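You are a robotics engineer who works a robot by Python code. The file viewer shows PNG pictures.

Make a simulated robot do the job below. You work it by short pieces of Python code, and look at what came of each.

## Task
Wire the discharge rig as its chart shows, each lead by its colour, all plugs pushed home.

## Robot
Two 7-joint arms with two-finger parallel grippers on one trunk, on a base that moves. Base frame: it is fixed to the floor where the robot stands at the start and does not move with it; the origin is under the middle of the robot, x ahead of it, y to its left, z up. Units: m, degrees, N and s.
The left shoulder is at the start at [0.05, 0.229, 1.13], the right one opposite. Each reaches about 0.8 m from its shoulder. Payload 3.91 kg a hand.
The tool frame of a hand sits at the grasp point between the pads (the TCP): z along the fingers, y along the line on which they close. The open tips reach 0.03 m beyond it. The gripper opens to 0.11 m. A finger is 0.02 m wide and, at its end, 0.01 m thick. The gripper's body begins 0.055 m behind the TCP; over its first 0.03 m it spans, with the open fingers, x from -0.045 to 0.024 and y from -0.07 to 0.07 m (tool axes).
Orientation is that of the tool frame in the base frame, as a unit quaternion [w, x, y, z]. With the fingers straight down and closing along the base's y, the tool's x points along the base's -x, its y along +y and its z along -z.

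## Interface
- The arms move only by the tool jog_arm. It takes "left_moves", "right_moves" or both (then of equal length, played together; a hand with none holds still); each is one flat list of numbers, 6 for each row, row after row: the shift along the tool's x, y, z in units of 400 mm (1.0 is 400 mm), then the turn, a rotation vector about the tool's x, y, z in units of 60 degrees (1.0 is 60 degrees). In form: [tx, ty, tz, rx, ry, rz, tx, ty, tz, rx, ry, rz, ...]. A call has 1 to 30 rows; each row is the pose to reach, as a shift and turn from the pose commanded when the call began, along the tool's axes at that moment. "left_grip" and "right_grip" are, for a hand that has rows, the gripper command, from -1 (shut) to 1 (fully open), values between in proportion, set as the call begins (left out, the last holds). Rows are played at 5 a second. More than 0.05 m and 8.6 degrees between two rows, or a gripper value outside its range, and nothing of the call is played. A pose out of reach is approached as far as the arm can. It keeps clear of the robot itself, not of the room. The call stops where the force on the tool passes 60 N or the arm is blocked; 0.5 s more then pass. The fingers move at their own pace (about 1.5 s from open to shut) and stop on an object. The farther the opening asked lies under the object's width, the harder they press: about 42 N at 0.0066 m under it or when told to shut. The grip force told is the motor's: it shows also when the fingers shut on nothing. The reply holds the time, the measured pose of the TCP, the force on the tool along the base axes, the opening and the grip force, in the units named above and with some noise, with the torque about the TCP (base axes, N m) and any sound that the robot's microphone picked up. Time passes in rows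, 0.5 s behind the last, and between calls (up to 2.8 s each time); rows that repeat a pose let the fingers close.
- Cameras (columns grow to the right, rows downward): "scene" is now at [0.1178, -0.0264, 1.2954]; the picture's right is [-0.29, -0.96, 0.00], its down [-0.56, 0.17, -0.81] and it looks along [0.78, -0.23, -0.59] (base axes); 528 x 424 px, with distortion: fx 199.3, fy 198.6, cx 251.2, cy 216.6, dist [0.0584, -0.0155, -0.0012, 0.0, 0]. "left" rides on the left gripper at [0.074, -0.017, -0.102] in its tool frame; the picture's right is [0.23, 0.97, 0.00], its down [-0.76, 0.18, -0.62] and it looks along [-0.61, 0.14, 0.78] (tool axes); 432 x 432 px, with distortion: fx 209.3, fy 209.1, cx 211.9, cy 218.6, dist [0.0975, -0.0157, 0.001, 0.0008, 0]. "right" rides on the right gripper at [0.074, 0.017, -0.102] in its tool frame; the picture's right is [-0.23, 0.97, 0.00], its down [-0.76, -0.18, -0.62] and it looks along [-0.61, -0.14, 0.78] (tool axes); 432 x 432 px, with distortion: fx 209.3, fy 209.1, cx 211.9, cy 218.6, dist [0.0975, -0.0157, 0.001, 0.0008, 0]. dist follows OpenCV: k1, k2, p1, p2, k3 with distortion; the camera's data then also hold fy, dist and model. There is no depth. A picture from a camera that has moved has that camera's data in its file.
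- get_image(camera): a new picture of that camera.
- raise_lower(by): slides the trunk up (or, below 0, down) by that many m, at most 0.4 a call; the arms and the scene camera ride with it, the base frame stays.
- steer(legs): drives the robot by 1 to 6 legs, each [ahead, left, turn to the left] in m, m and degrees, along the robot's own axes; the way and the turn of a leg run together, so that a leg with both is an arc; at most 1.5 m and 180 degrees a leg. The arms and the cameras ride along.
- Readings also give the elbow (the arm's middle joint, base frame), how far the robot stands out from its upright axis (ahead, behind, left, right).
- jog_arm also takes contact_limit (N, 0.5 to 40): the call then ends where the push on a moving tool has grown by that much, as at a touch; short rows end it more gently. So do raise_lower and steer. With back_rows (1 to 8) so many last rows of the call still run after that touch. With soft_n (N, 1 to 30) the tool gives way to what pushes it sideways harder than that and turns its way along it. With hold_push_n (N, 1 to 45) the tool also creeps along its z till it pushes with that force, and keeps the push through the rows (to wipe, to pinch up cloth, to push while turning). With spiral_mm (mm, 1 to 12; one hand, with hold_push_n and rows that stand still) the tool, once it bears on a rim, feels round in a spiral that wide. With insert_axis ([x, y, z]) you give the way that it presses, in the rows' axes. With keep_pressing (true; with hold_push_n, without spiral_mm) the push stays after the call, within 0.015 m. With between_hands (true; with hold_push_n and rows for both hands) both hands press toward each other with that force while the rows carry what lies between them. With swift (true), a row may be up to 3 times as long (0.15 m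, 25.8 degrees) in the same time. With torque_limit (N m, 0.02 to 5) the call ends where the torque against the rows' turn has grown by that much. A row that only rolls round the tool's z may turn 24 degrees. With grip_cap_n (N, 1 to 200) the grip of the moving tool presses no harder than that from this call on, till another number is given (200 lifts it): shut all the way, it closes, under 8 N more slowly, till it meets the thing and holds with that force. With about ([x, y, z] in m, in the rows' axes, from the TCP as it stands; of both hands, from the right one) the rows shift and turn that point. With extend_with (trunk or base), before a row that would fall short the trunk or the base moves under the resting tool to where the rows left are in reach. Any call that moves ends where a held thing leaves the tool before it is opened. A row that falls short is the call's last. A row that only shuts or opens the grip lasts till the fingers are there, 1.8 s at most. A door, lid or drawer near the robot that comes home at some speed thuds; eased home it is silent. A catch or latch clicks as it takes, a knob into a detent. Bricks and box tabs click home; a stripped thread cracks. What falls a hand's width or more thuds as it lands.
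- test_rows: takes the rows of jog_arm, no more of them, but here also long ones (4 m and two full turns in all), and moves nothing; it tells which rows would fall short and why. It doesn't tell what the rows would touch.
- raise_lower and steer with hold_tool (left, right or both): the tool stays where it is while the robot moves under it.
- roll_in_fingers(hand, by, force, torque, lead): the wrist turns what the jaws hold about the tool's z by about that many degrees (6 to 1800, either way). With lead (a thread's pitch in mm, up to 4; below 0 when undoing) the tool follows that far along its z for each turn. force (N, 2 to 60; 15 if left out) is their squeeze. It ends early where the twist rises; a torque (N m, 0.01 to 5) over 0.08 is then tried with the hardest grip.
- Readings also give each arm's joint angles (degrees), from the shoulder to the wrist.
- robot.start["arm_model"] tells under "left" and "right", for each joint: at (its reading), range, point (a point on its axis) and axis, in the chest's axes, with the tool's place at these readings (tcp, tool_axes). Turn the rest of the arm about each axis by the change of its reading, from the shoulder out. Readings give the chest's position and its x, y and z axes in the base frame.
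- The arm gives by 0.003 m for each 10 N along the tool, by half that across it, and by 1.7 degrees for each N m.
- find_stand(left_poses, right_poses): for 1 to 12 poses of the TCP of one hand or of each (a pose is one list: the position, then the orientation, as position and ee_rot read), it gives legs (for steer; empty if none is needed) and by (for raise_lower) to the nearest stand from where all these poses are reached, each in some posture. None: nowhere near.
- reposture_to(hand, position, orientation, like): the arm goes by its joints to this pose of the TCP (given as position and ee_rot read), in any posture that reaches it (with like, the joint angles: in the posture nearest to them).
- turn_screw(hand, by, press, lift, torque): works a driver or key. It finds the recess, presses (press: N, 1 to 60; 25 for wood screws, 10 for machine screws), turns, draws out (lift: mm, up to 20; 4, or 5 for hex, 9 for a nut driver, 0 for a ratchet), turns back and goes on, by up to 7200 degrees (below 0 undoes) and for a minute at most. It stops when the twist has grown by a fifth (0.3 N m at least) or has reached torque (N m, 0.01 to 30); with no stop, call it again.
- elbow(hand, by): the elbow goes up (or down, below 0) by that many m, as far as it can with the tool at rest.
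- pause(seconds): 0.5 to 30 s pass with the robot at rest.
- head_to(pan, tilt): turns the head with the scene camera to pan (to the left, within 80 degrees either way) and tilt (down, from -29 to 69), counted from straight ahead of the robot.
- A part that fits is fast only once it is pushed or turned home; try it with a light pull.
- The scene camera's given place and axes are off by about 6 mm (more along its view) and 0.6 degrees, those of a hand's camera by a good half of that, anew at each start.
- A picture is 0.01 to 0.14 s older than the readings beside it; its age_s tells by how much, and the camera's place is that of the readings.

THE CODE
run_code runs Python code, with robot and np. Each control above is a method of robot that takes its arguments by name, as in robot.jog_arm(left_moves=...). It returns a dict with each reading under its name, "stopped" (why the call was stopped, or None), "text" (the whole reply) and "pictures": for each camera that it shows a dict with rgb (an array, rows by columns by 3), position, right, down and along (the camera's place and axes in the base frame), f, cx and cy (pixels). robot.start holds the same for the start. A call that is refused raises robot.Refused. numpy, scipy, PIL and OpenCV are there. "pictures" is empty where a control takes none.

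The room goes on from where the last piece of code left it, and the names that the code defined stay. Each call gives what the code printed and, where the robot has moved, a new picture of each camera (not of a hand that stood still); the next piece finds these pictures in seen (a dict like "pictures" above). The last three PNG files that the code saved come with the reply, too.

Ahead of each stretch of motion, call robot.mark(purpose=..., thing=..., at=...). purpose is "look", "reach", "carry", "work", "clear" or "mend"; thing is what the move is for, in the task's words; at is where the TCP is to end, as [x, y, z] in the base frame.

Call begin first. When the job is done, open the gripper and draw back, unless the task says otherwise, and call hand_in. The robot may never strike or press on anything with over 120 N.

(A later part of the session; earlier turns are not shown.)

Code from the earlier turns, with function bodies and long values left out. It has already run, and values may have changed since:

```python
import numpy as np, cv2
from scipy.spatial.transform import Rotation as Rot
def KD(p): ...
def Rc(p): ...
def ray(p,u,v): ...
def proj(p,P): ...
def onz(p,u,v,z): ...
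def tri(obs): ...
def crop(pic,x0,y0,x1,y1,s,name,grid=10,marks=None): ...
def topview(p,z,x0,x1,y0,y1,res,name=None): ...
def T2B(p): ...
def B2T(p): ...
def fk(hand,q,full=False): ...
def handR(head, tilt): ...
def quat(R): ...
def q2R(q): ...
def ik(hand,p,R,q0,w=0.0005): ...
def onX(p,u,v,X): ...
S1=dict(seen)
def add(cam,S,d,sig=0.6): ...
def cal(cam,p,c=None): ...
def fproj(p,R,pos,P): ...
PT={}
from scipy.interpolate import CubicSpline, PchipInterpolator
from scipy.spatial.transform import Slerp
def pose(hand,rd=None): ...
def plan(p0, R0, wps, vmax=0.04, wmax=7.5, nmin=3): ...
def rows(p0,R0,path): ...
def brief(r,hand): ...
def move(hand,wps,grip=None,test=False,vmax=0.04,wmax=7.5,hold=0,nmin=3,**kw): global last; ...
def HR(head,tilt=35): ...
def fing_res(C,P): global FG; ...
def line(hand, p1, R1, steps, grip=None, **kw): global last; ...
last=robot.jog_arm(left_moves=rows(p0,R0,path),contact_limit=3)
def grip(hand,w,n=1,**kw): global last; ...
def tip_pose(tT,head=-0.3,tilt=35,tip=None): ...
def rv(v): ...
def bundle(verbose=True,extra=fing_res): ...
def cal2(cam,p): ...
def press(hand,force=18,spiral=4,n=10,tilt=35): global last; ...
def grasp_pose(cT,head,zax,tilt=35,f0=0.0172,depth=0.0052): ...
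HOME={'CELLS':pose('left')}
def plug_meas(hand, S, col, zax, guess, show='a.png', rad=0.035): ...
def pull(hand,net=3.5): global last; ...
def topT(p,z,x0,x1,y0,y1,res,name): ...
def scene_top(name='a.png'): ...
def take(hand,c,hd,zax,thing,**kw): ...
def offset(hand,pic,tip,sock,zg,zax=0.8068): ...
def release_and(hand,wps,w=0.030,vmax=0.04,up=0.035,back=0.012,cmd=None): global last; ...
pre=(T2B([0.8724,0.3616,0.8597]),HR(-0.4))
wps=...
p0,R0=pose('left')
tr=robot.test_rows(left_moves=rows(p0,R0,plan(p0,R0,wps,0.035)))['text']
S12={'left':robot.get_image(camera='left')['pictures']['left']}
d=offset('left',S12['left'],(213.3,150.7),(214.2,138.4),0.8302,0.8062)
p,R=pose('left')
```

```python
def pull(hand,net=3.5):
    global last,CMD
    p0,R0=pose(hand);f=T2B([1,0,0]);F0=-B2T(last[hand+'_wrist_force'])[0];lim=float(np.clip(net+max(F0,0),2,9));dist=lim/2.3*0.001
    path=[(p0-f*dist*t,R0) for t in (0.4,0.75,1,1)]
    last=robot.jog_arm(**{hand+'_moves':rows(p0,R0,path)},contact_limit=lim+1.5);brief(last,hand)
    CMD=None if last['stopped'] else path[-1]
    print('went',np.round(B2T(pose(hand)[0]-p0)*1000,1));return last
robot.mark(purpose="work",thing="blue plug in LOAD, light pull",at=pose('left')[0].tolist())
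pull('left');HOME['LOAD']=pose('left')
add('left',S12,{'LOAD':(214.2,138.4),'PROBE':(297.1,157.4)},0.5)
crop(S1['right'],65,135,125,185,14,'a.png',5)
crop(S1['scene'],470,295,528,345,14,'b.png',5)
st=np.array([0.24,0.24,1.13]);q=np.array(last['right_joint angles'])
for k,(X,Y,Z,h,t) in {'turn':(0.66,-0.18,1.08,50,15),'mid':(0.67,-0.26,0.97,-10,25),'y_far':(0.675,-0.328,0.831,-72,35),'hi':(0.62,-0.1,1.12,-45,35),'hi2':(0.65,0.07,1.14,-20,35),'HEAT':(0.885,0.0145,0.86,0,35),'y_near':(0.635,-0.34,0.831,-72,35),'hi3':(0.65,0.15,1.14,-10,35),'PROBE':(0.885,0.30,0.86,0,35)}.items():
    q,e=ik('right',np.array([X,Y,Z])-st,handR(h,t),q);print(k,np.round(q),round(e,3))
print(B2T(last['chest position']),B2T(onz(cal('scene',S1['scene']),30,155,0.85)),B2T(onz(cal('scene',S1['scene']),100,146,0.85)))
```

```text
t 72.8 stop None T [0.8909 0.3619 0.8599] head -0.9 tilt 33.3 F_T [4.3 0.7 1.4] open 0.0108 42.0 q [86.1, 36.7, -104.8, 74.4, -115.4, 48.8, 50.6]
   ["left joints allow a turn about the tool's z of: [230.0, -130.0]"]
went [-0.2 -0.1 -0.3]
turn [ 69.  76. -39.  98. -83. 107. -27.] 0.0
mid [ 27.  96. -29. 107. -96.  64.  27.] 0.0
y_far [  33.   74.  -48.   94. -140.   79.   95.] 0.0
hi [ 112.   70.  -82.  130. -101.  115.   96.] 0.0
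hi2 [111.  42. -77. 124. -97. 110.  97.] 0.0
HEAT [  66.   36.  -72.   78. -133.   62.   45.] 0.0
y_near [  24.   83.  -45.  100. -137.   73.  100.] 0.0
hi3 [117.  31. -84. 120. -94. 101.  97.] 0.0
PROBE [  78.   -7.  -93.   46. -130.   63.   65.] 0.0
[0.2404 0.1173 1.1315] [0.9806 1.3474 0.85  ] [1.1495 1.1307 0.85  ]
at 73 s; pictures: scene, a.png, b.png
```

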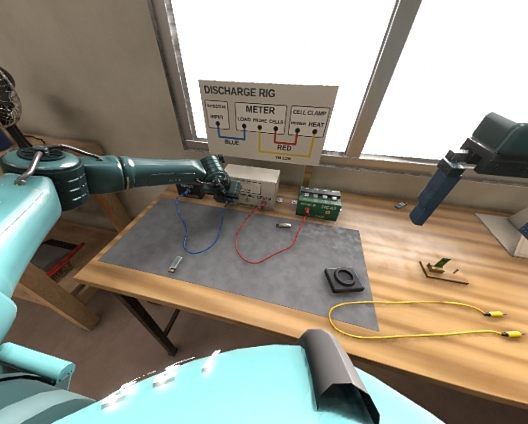

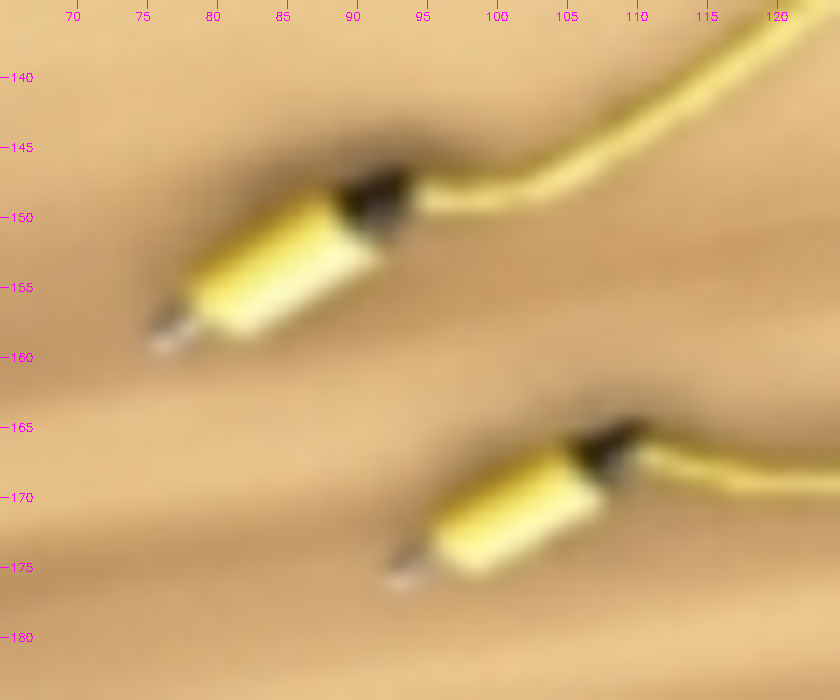

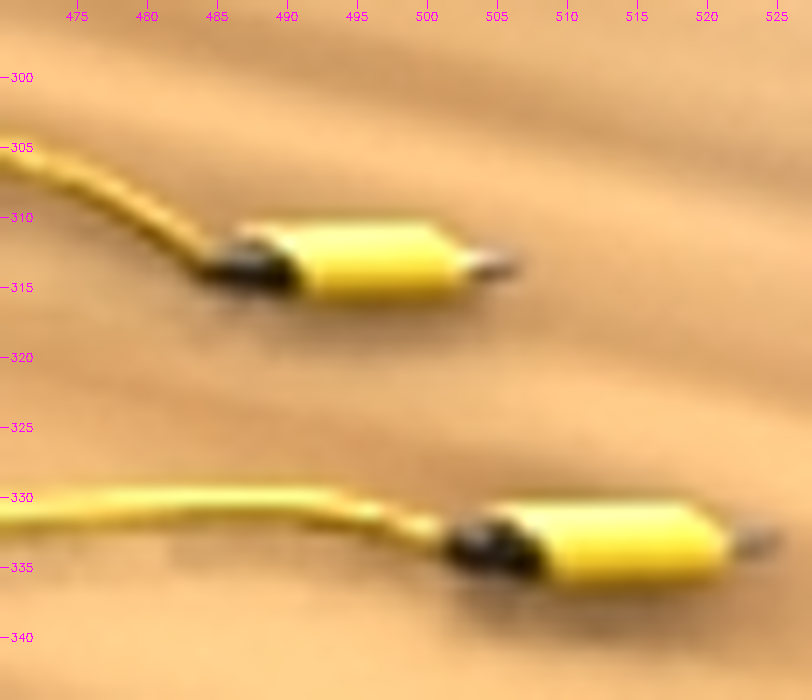

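```python
add('right',S1,{'y_near':(85,153.3),'y_far':(101.5,170.8),'y_near_tip':(75.3,159.3),'y_far_tip':(92,176.3)},0.5)
add('scene',S1,{'y_near':(513.3,333.2),'y_far':(495.5,313),'y_near_tip':(525.3,333.5),'y_far_tip':(506.7,313.5)},0.6)
bundle(['y_near','y_far','y_near_tip','y_far_tip','PROBE','HEAT','LOAD'])
def resample(path,p0,R0,n):
    P=np.array([p0]+[a for a,b in path]);Rl=Rot.from_matrix([R0]+[b for a,b in path]);s=np.arange(len(P));t=np.linspace(0,s[-1],n+1)[1:]
    return list(zip(PchipInterpolator(s,P)(t),Slerp(s,Rl)(t).as_matrix()))
pr,Rr=pose('right');pathR=plan(pr,Rr,[(T2B([0.63,-0.19,1.11]),HR(115,6)),(T2B([0.66,-0.30,1.07]),HR(45,18))],wmax=7.8)
pm,Rm=pose('left');pl,Rl0=CMD
pathL=plan(pm,Rl0,[(pm+T2B([-0.012,0,0.035]),Rl0),(T2B([0.80,0.39,0.96]),HR(-5,35)),(T2B([0.64,0.45,1.03]),HR(-15,40))])
n=len(pathR);pathL=[(pm,Rl0)]*3+resample(pathL,pm,Rl0,n-3);print(n)
args=dict(left_moves=rows(pl,Rl0,pathL),right_moves=rows(pr,Rr,pathR))
print(robot.test_rows(**args)['text'])
```

```text
scene [-0.3  2.8 -1.5] [-0.28  0.06  0.19]
left [3.2 1.8 0.1] [-0.15  0.05 -0.1 ]
right [-2.   1.4  3. ] [0.03 0.14 0.17]
HEAT [0.9184 0.0147 0.8347] [0.9 1.3 2.4]
LOAD [0.9209 0.3618 0.8349] [0.7 0.6 1.8]
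PROBE [0.92   0.3002 0.8362] [0.7 0.6 1.9]
y_far [ 0.6791 -0.3404  0.8063] [1.7 3.6 4.2]
y_far_tip [ 0.6866 -0.3665  0.8041] [1.7 3.9 4.4]
y_near [ 0.6391 -0.3508  0.8065] [1.5 3.3 4. ]
y_near_tip [ 0.6455 -0.3751  0.8065] [1.5 3.7 4.1]
rms 0.35374262122295297 [('scene', 'met_br', array([-1.5,  0.7]))]
[-0.      0.0099  0.0561  0.0298]
20
every row is in reach
at 73 s; pictures: scene
```

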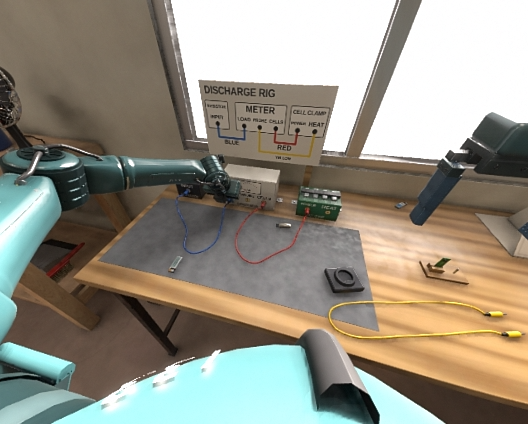

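```python
robot.mark(purpose="clear",thing="blue lead",at=pathL[-1][0].tolist())
last=robot.jog_arm(**args,left_grip=0.030/0.055-1,right_grip=0.030/0.055-1);brief(last,'left');brief(last,'right');print(last['stands out'],B2T(last['left_elbow']),B2T(last['right_elbow']))
assert not last['stopped']
gp,gR=grasp_pose([0.6791,-0.341],-74,0.8062)
robot.mark(purpose="reach",thing="yellow lead, first plug",at=gp.tolist())
last=robot.steer(legs=[[0.0,0.125,0]]);brief(last,'right');print(B2T(last['chest position']),last['robot x, y, heading'])
wps=[(T2B([0.67,-0.27,0.97]),HR(-15,27)),(gp+[0,0,0.045],gR)]
move('right',wps,test=True)
```

```text
t 77.3 stop None T [0.6413 0.4493 1.0303] head -15.3 tilt 40.0 F_T [ 0.2  0.3 -0.3] open 0.0297 0.2 q [105.0, 94.2, -94.5, 134.4, -101.5, 62.3, 28.5]
   ["left joints allow a turn about the tool's z of: [200.0, -140.0]", "right joints allow a turn about the tool's z of: [190.0, -140.0]"]
t 77.3 stop None T [ 0.6604 -0.2996  1.0698] head 44.9 tilt 18.0 F_T [0.7 0.4 0.1] open 0.0302 0.1 q [105.9, 83.3, -85.7, 101.0, -76.1, 93.3, -24.3]
   ["left joints allow a turn about the tool's z of: [200.0, -140.0]", "right joints allow a turn about the tool's z of: [190.0, -140.0]"]
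[0.48, 0.295, 0.602, 0.59] [0.2835 0.66   1.1299] [ 0.3486 -0.4139  1.1525]
t 79.1 stop None T [ 0.6595 -0.1769  1.0694] head 45.0 tilt 18.0 F_T [ 0.3  0.4 -0.6] open 0.0302 0.0 q [105.9, 83.3, -85.7, 101.1, -76.2, 93.2, -24.3]
[0.2388 0.2416 1.1324] [0.3043, 0.1489, -19.4]
19 every row is in reach
at 79 s; pictures: scene, right, left
```

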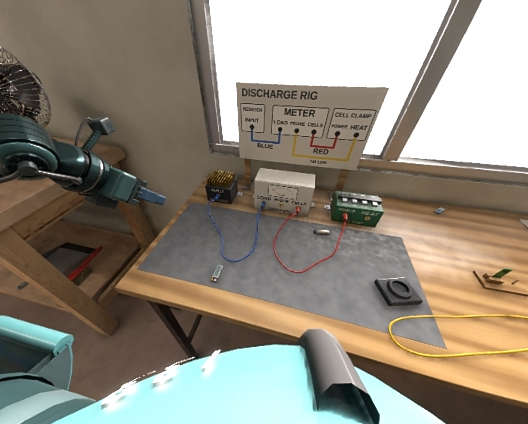

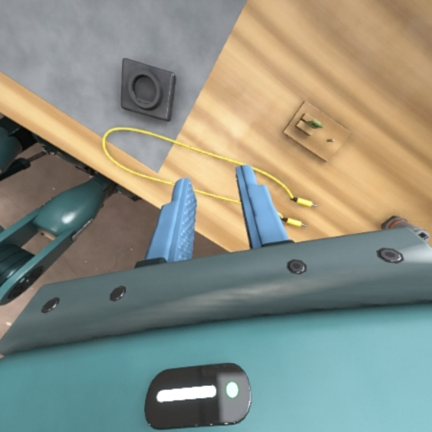

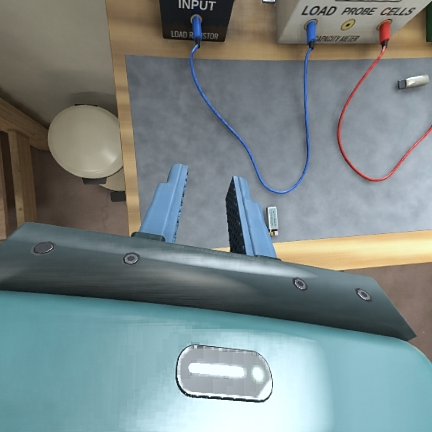

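```python
S13=dict(seen)
m=proj(cal('right',S13['right']),[PT[k] for k in('y_far','y_far_tip','y_near','y_near_tip')]);print(m)
crop(S13['right'],270,185,330,240,14,'a.png',5,m)
crop(S13['right'],275,90,360,170,10,'b.png',5)
crop(S1['scene'],410,245,480,295,12,'c.png',5)
```

```text
[[305.7266 201.4326]
 [319.9099 205.3777]
 [295.1135 221.4721]
 [308.0134 225.5776]]
at 79 s; pictures: a.png, b.png, c.png
```

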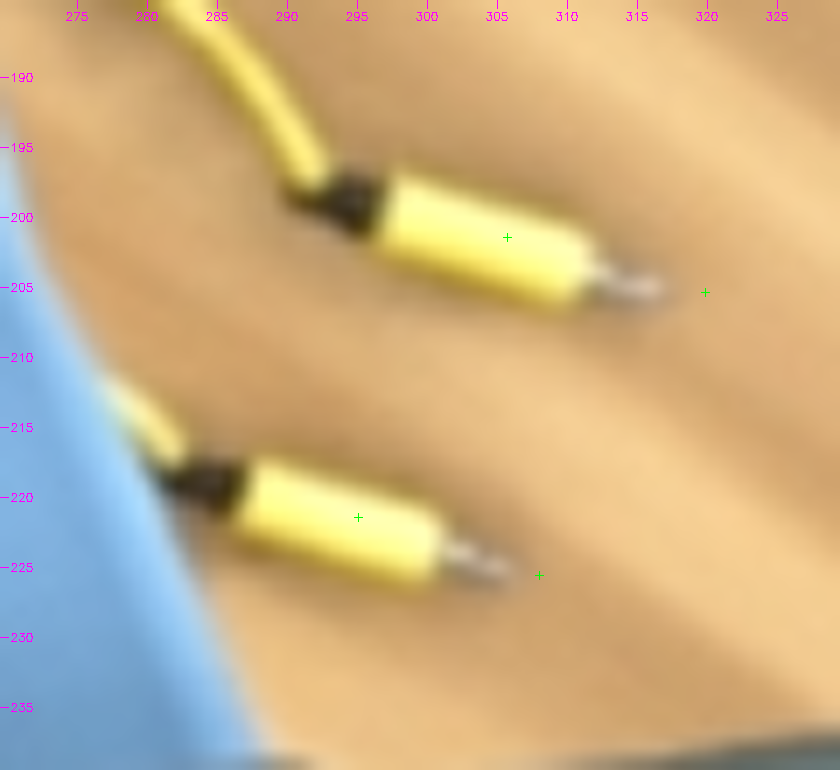

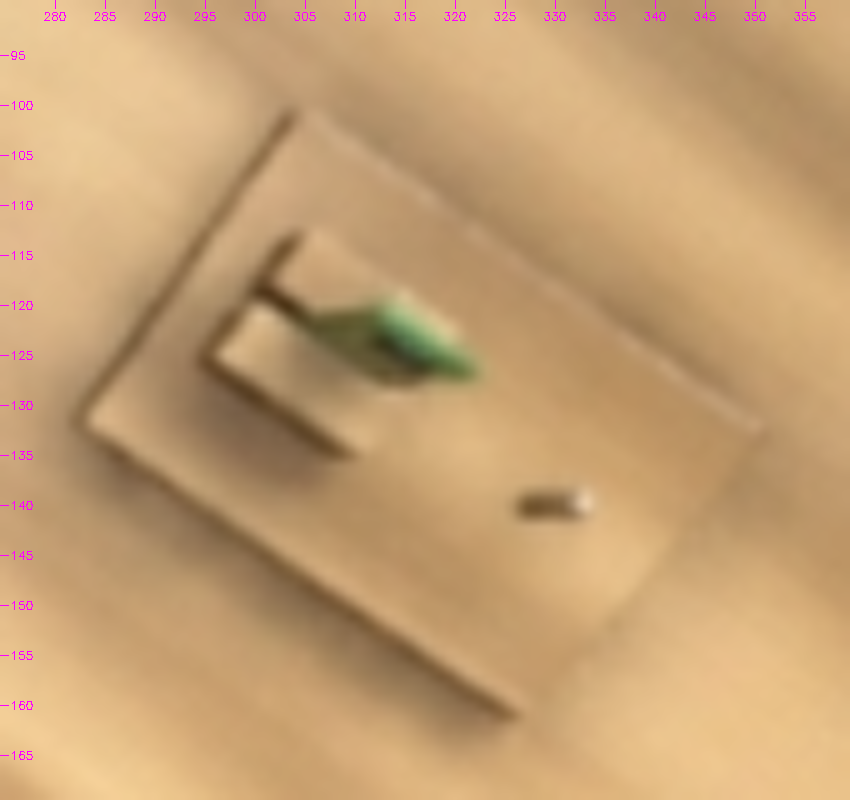

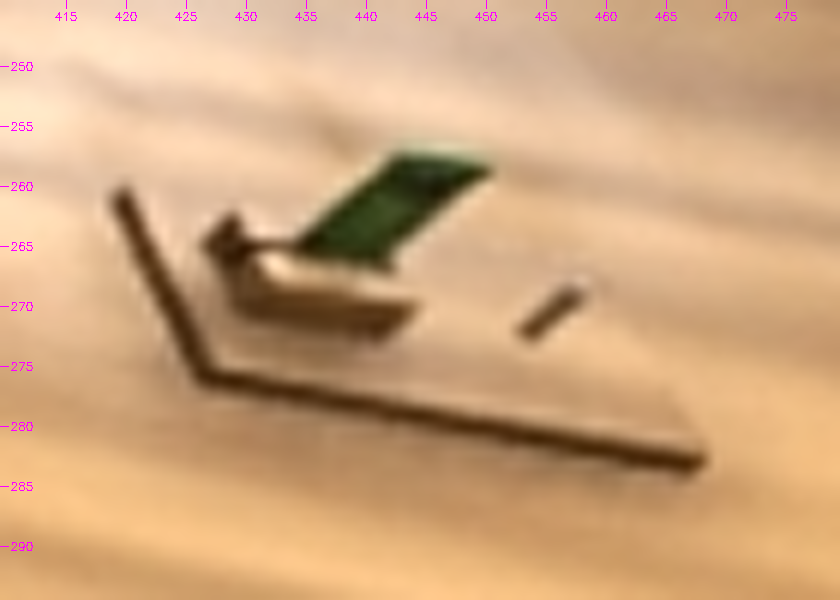

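```python
add('right',S13,{'y_far':(304.2,201.7),'y_far_tip':(317.8,205.5),'y_near':(293.8,221.8),'y_near_tip':(306.5,225.6),'pcb_top':(322.5,126.7)},0.5)
add('scene',S1,{'pcb_top':(450.7,258.5)},0.7)
bundle(['y_near','y_far','y_near_tip','y_far_tip','pcb_top'])
c=B2T(PT['y_far']);d=B2T(PT['y_far_tip'])-c;hd=np.degrees(np.arctan2(d[1],d[0]));print(hd)
gp,gR=grasp_pose(c,hd,0.8062)
wps=[(T2B([0.665,-0.27,0.98]),HR(-15,27)),(gp+[0,0,0.045],gR)]
assert B2T(PT['pcb_top'])[0]>0.76 and PT['pcb_top'][2]<0.87
robot.mark(purpose="reach",thing="yellow lead, first plug",at=gp.tolist())
move('right',wps)
S14={'right':robot.get_image(camera='right')['pictures']['right']}
c,hd=plug_meas('right',S14,'yellow',0.8055,c[:2],rad=0.04)
```

```text
scene [-0.8  2.6 -1.4] [-0.28  0.08  0.22]
left [ 3.1  1.8 -0.2] [-0.17  0.05 -0.09]
right [-2.3  1.5  2.7] [0.05 0.22 0.23]
pcb_top [ 0.772  -0.2626  0.8602] [1.1 1.9 3.7]
y_far [ 0.6779 -0.3388  0.8077] [1.  1.8 2.9]
y_far_tip [ 0.6849 -0.3641  0.8061] [1. 2. 3.]
y_near [ 0.638  -0.3493  0.8078] [1.  1.7 2.8]
y_near_tip [ 0.6445 -0.3735  0.8077] [1.  1.9 2.9]
rms 0.3469075958592186 [('scene', 'met_br', array([-1.5,  0.7]))]
[-0.      0.01    0.0563  0.0298]
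-74.47329178385552
t 83.3 stop None T [ 0.6727 -0.3214  0.876 ] head -74.5 tilt 34.8 F_T [ 0.1 -0.3  0. ] open 0.0302 0.0 q [82.9, 79.7, -100.4, 96.9, -129.1, 77.7, 102.0]
   ["right joints allow a turn about the tool's z of: [70.0, -280.0]"]
centre [ 0.6773 -0.3371] head -82.4 L 0.0273 W 0.0116
at 83 s; pictures: scene, right, a.png
```

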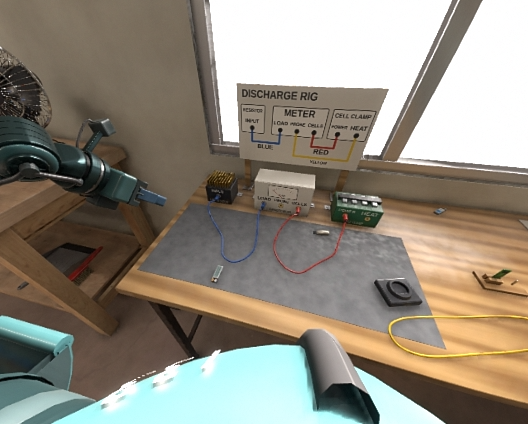

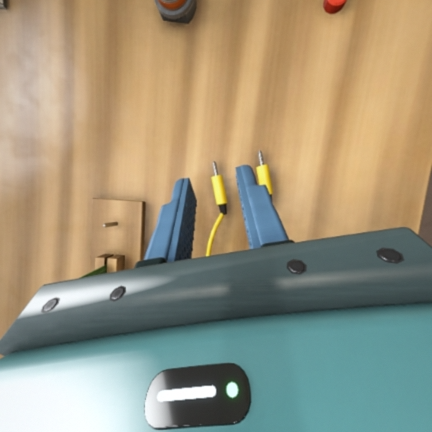

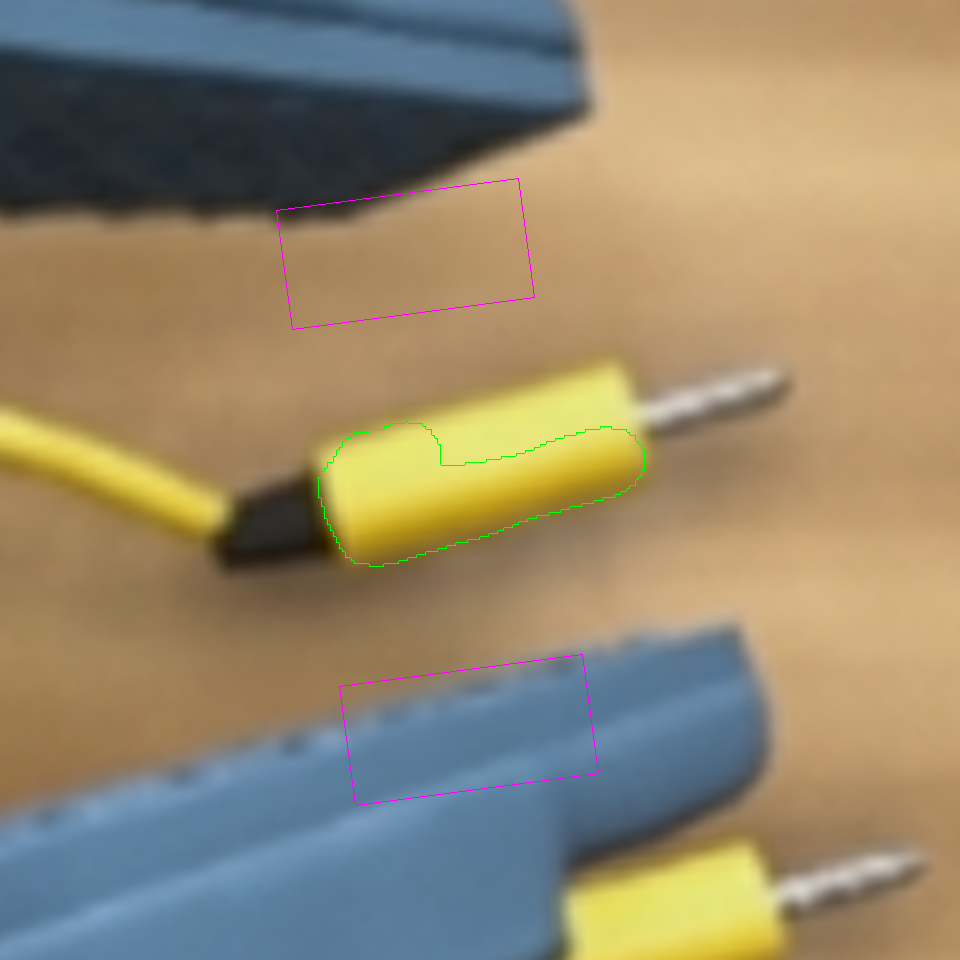

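```python
zg=take('right',[0.6792,-0.339],-74.2,0.8058,"yellow lead, first plug",f0=0.0168)
```

```text
t 84.8 stop None T [ 0.6751 -0.3225  0.8308] head -74.2 tilt 35.2 F_T [ 0.4 -0.6  0.6] open 0.0302 0.1 q [77.4, 76.9, -102.2, 93.5, -132.2, 71.6, 106.6]
   ["right joints allow a turn about the tool's z of: [60.0, -280.0]"]
[ 0.6746 -0.3228  0.8309]
t 85.6 stop None T [ 0.6751 -0.3225  0.8308] head -74.2 tilt 35.2 F_T [ 0.  -0.3  0.1] open 0.009 41.7 q [77.4, 76.9, -102.2, 93.5, -132.2, 71.6, 106.6]
   ["right joints allow a turn about the tool's z of: [60.0, -280.0]"]
at 86 s; pictures: scene, right, a.png
```

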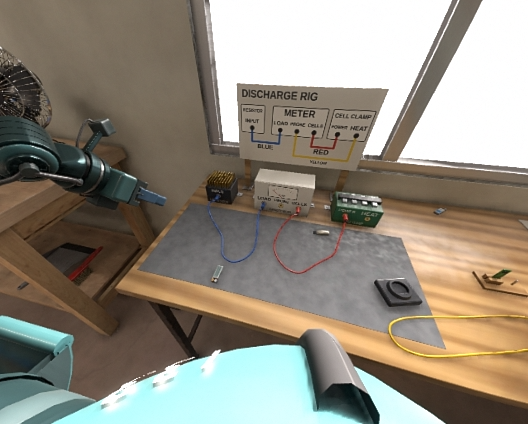

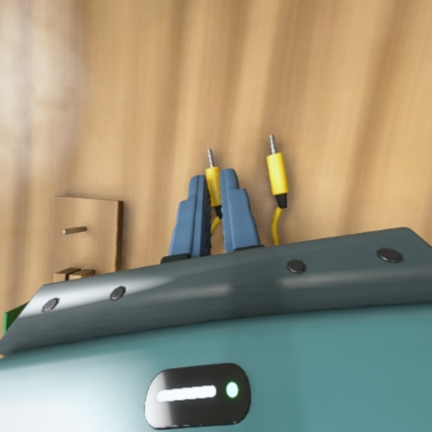

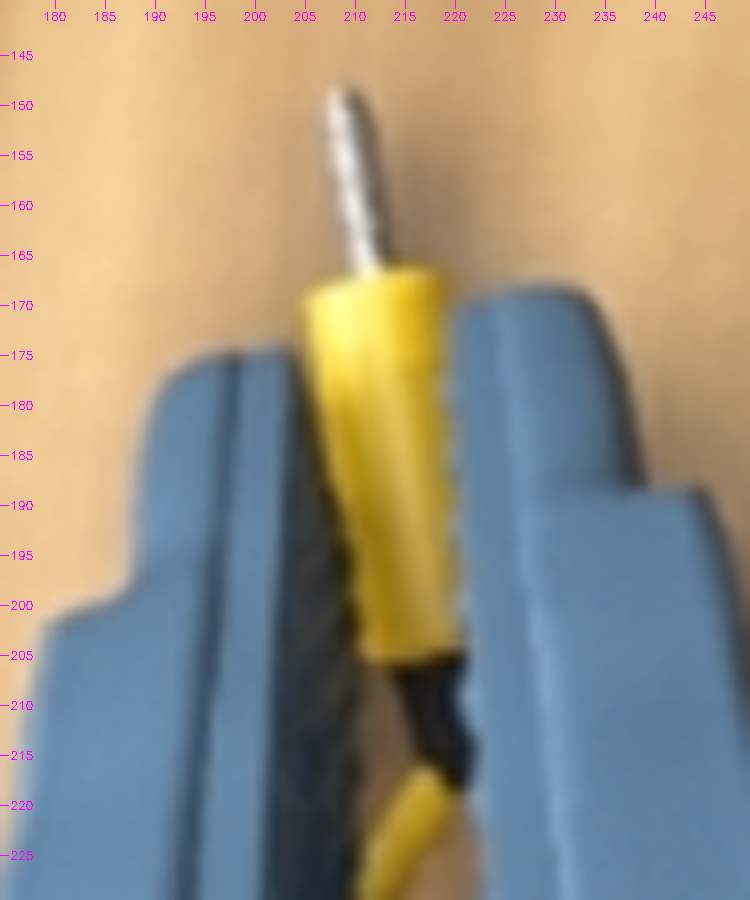

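```python
pre=(T2B([0.9184-0.043-0.008,0.0150,zg+0.030]),HR(-0.4))
wps=[(T2B([0.668,-0.312,0.90]),HR(-72,37)),(T2B([0.625,-0.17,1.06]),HR(-58,48)),(T2B([0.625,0.03,1.11]),HR(-30,50)),(T2B([0.715,0.12,1.04]),HR(-10,44)),(T2B([0.815,0.065,0.915]),HR(-2,36)),(T2B([0.852,0.022,0.87]),HR(-0.5,35)),pre]
p0,R0=pose('right');pa=plan(p0,R0,wps,0.04);print(len(pa),robot.test_rows(right_moves=rows(p0,R0,pa))['text'])
```

```text
25 every row is in reach
at 86 s; pictures: scene
```

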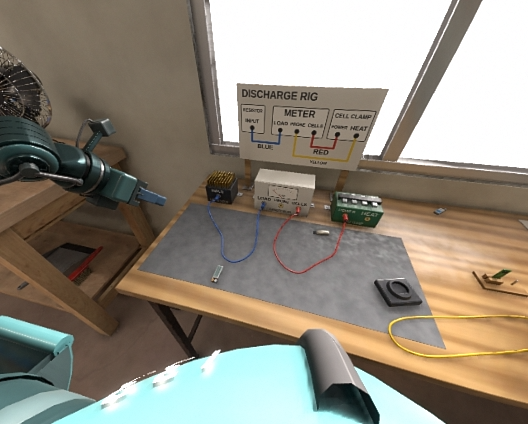

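```python
robot.mark(purpose="carry",thing="yellow lead to HEAT",at=pre[0].tolist())
move('right',wps,vmax=0.04);print(B2T(pre[0]))
S15={'right':robot.get_image(camera='right')['pictures']['right']}
m=proj(cal('right',S15['right']),[PT['HEAT']]);print(m)
crop(S15['right'],165,110,255,195,10,'a.png',5,m)
scene_top('b.png')
```

```text
t 91.0 stop None T [0.8655 0.0152 0.8614] head -0.6 tilt 34.8 F_T [-0.3 -0.2 -0.4] open 0.009 41.9 q [92.7, 38.3, -116.1, 83.6, -119.2, 44.9, 64.6]
   ["right joints allow a turn about the tool's z of: [120.0, -250.0]"]
[0.8674 0.015  0.8608]
[[201.6397 137.3918]]
at 91 s; pictures: scene, right, a.png, b.png
```

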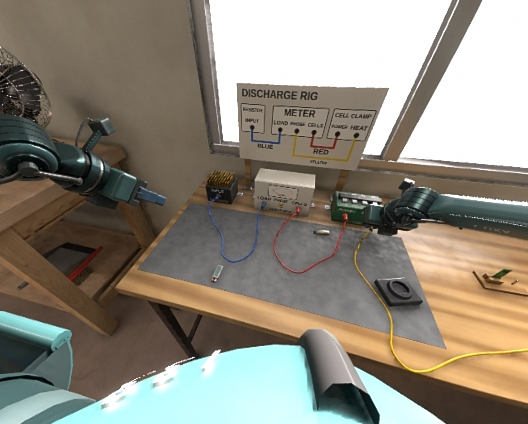

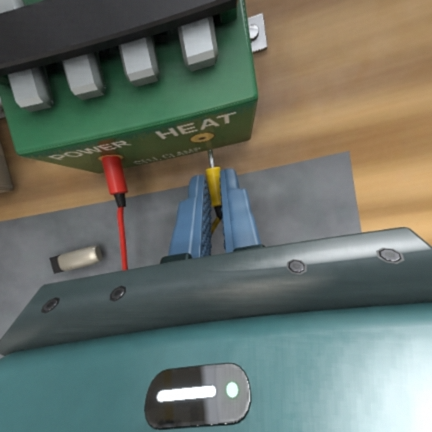

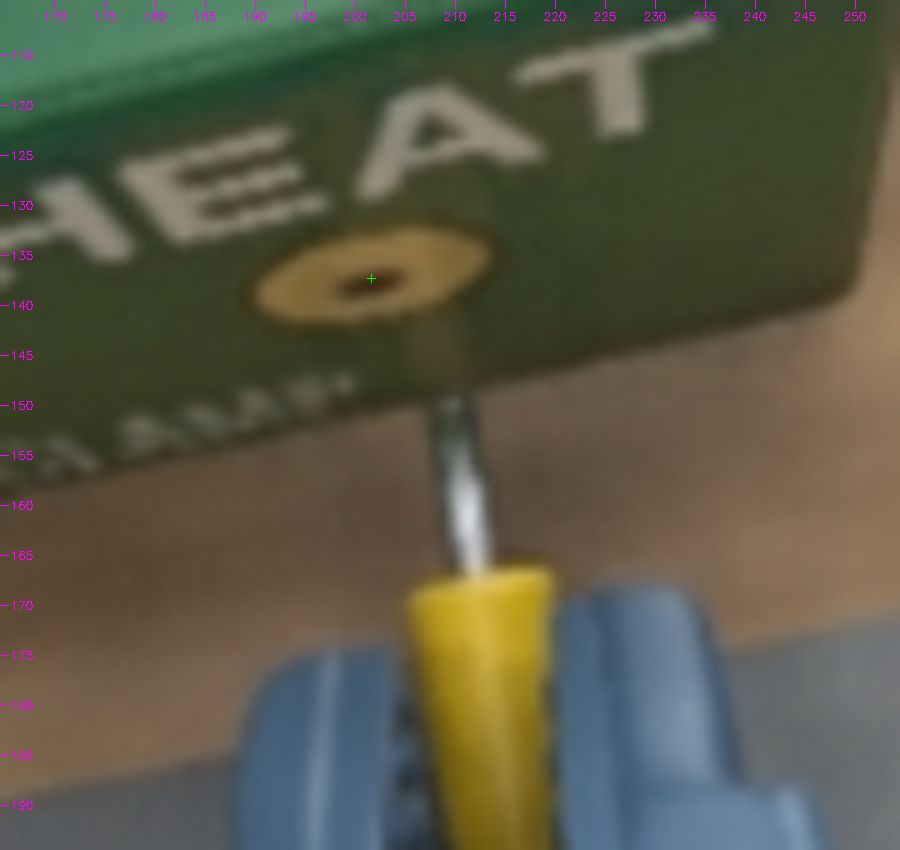

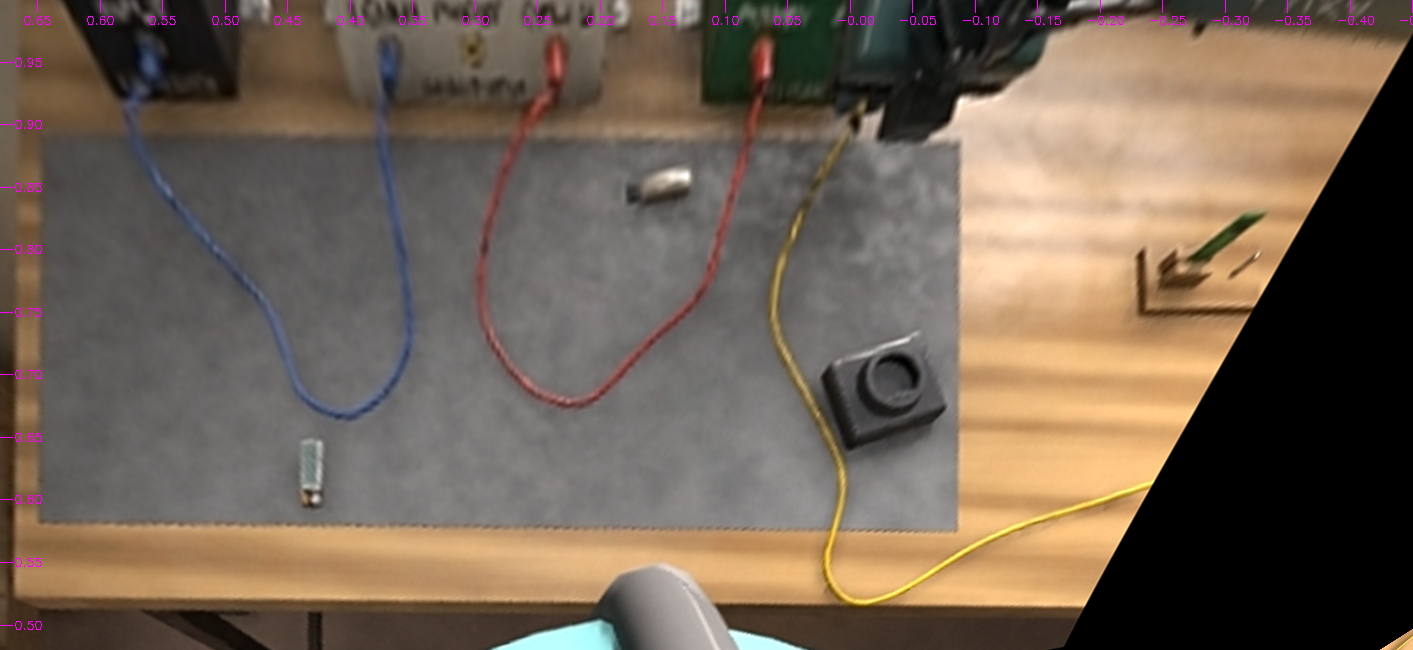

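```python
d=offset('right',S15['right'],(209.4,148.3),(201.5,137.8),zg,0.8052)
P=cal('right',S15['right']);p,R=pose('right')
for uv in [(209.4,148.3),(212.6,167.7),(203.7,174),(219.8,170.3)]: print(uv,B2T(onz(P,*uv,0.8358 if uv[1]<170 else 0.8426)))
```

```text
tip [0.9095 0.0109 0.8358] socket [0.9177 0.015  0.8358] d [0.0082 0.004  0.    ]
(209.4, 148.3) [0.9095 0.0109 0.8358]
(212.6, 167.7) [0.8961 0.0113 0.8358]
(203.7, 174) [0.892  0.0174 0.8426]
(219.8, 170.3) [0.8921 0.0062 0.8426]
at 91 s; pictures: none, as the robot has not moved
```

```python
p,R=pose('right');mv=T2B([d[0]-0.003,d[1],zg+0.030-p[2]])
robot.mark(purpose="work",thing="yellow plug into HEAT",at=(p+mv+T2B([0.016,0,0])).tolist())
line('right',p+mv,R,[0.5,1])
S16={'right':robot.get_image(camera='right')['pictures']['right']}
crop(S16['right'],180,120,240,180,15,'a.png',5)
```

```text
t 91.8 stop None T [0.8737 0.0182 0.8606] head -0.5 tilt 34.9 F_T [ 1.  -0.4 -0.2] open 0.009 41.9 q [92.2, 37.0, -115.7, 81.8, -118.5, 44.8, 64.0]
   ["right joints allow a turn about the tool's z of: [120.0, -250.0]"]
at 92 s; pictures: scene, right, a.png
```

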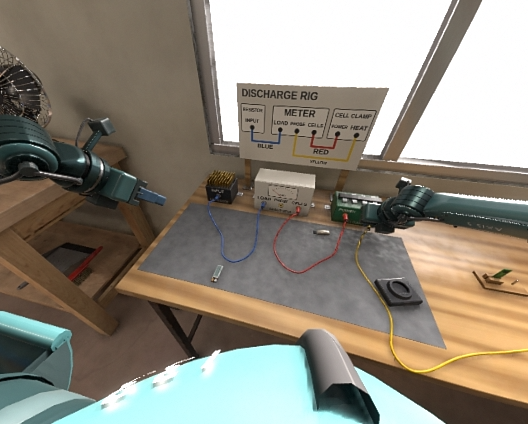

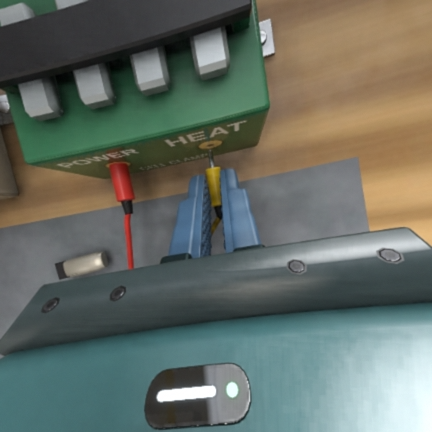

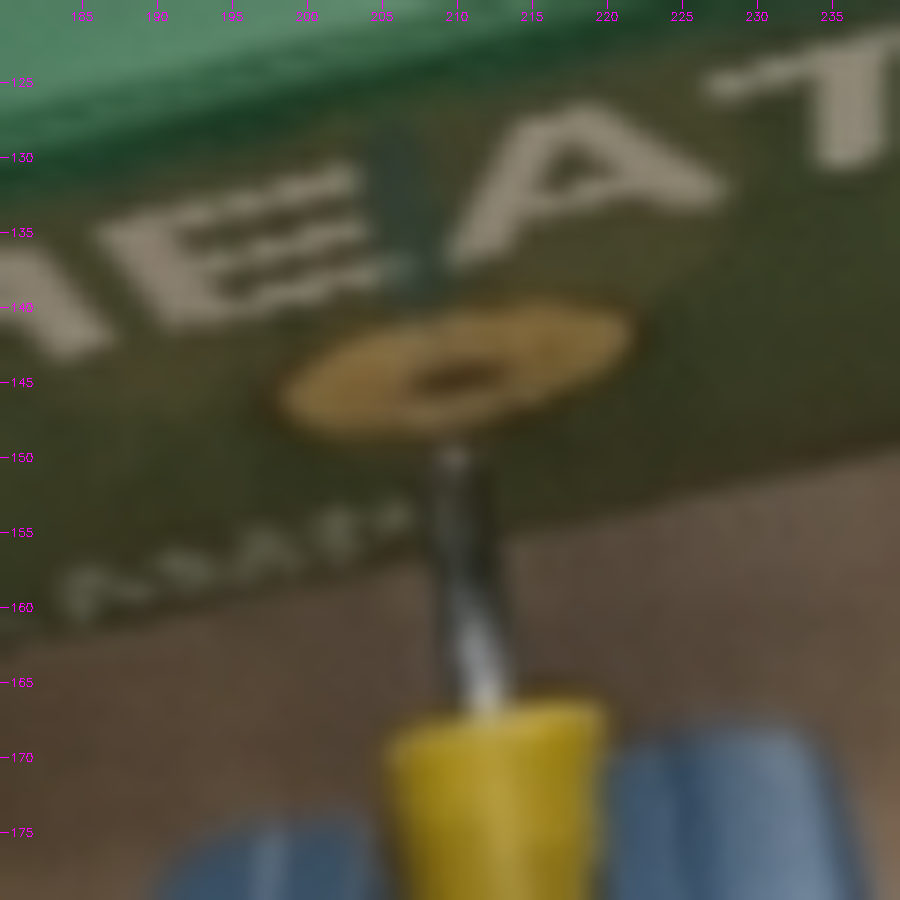

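```python
press('right',force=18,spiral=5)
crop(robot.get_image(camera='right')['pictures']['right'],170,130,260,230,9,'b.png',5)
```

```text
t 98.8 stop stopped in row 10 (right hand): it sank and bears again, or is held from two sides; the commanded pose is now the measured one T [0.8923 0.017  0.8649] head -0.5 tilt 28.0 F_T [-3.6 -0.9  1.3] open 0.0089 42.0 q [91.3, 32.0, -112.6, 70.1, -103.7, 49.6, 48.9]
   ["right joints allow a turn about the tool's z of: [130.0, -220.0]", 'the right tool went since the first touch: [0.0156, -0.0063, 0.0044]', 'heard: snap', 'stopped in row 10 (right hand): it sank and bears again, or is held from two sides; the commanded pose is now the measured one']
went [18.6 -1.3  4.3]
at 99 s; pictures: scene, right, b.png
```

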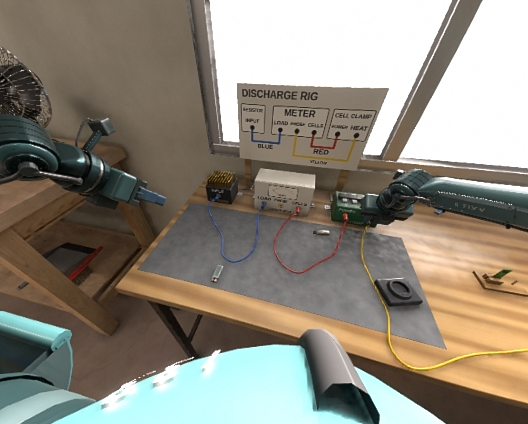

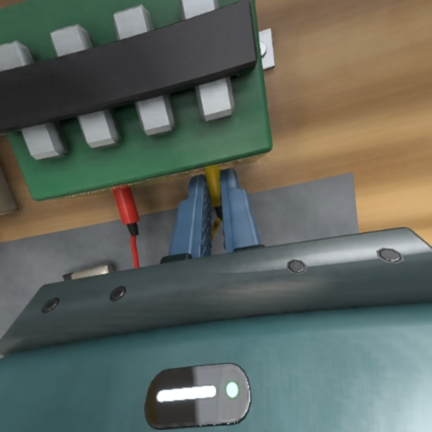

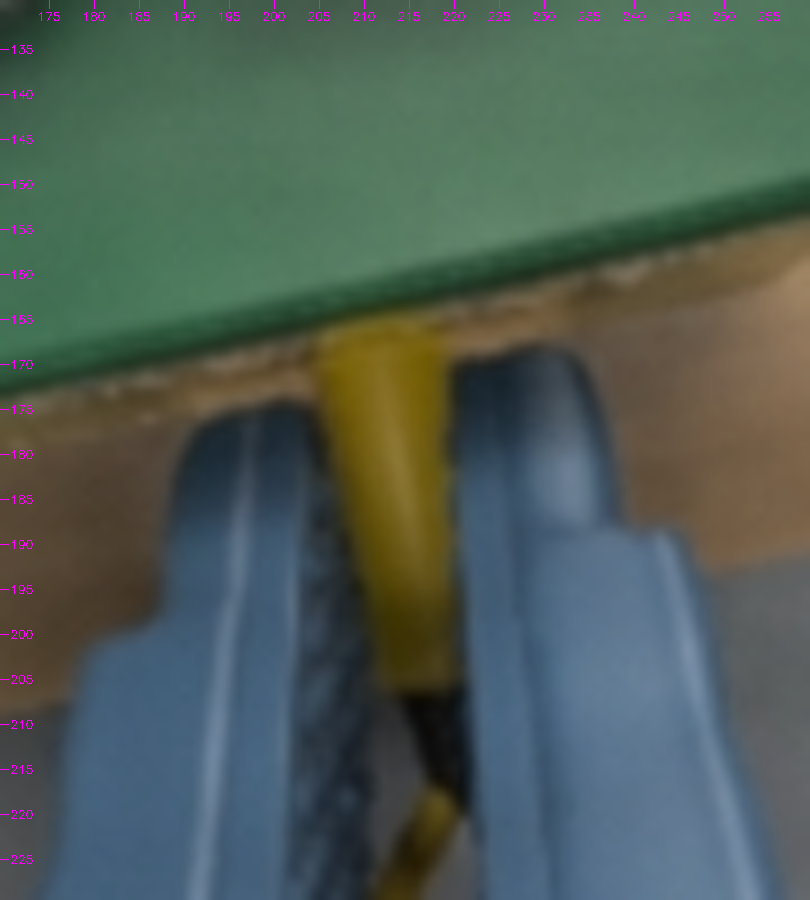

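```python
robot.mark(purpose="work",thing="yellow plug in HEAT, light pull",at=pose('right')[0].tolist())
pull('right',3.0);HOME['HEAT']=pose('right')
crop(robot.get_image(camera='right')['pictures']['right'],170,130,260,230,9,'b.png',5)
scene_top('a.png')
```

```text
t 99.8 stop None T [0.892  0.0169 0.8646] head -0.3 tilt 28.5 F_T [4.5 2.5 1.2] open 0.0089 41.7 q [91.4, 32.4, -112.7, 71.0, -104.6, 49.1, 49.6]
   ["right joints allow a turn about the tool's z of: [130.0, -220.0]"]
went [-0.3 -0.1 -0.3]
at 100 s; pictures: scene, b.png, a.png
```

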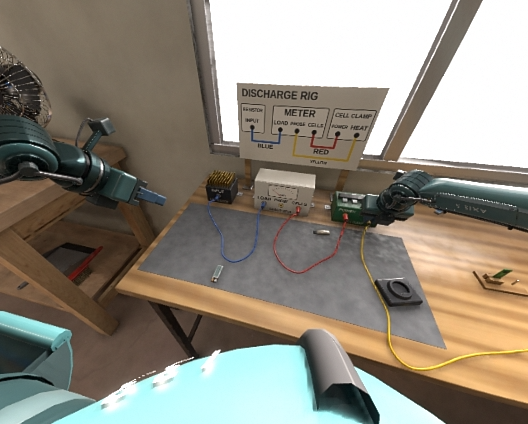

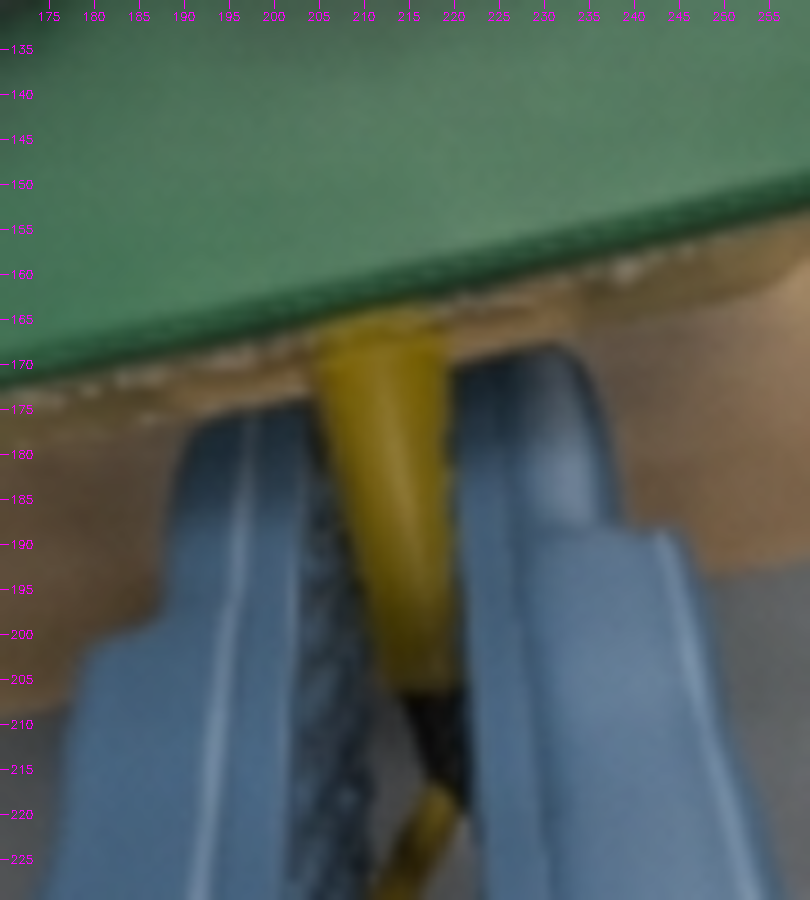

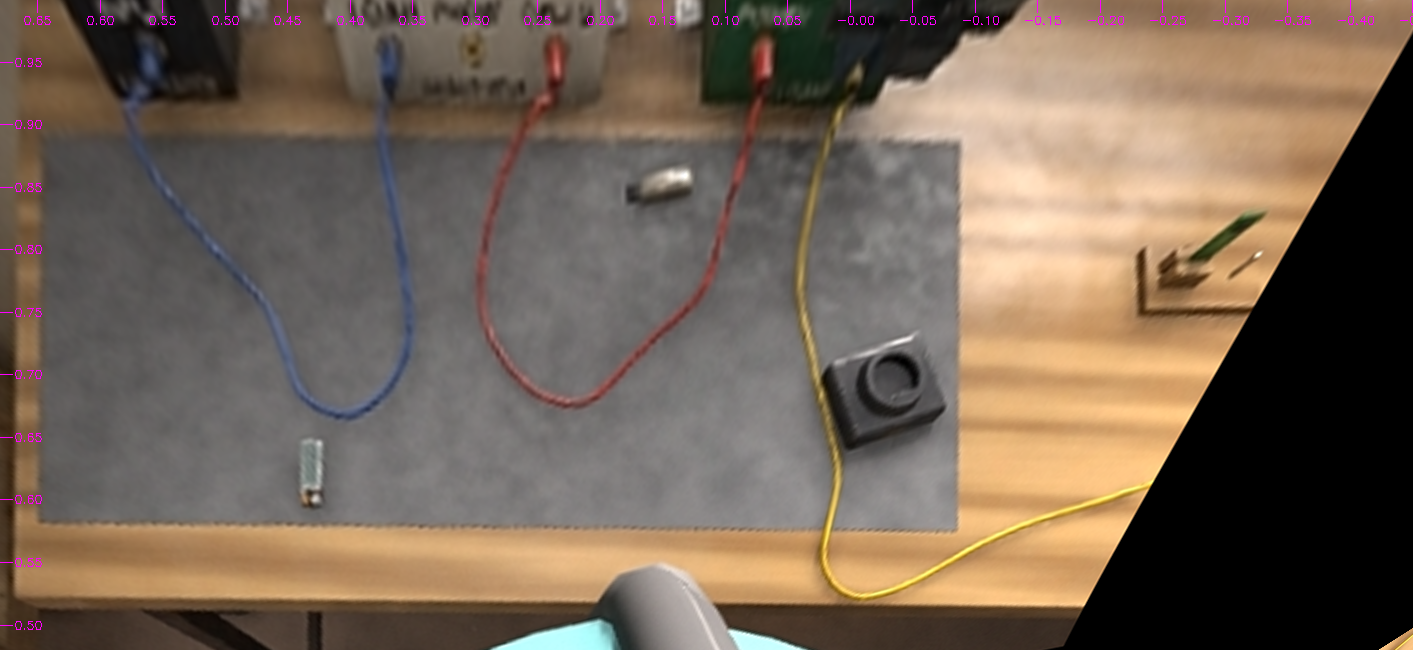

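```python
gp,gR=grasp_pose([0.639,-0.3495],-75,0.8058,f0=0.0168)
wps=[(T2B([0.79,-0.07,0.955]),HR(-18,32)),(T2B([0.67,-0.25,0.945]),HR(-58,35)),(gp+[0,0,0.045],gR)]
robot.mark(purpose="reach",thing="yellow lead, second plug",at=gp.tolist())
release_and('right',wps,cmd=CMD)
S17={'right':robot.get_image(camera='right')['pictures']['right']}
c,hd=plug_meas('right',S17,'yellow',0.8055,[0.639,-0.3495],rad=0.04)
```

```text
18 every row is in reach
t 103.7 stop None T [ 0.6361 -0.3325  0.8741] head -75.2 tilt 34.8 F_T [-0.5 -0.3  0.5] open 0.03 0.1 q [97.8, 86.2, -117.5, 102.6, -130.2, 75.3, 103.3]
   ["right joints allow a turn about the tool's z of: [70.0, -270.0]"]
centre [ 0.6354 -0.3479] head -75.9 L 0.0259 W 0.0070
at 104 s; pictures: scene, right, a.png
```

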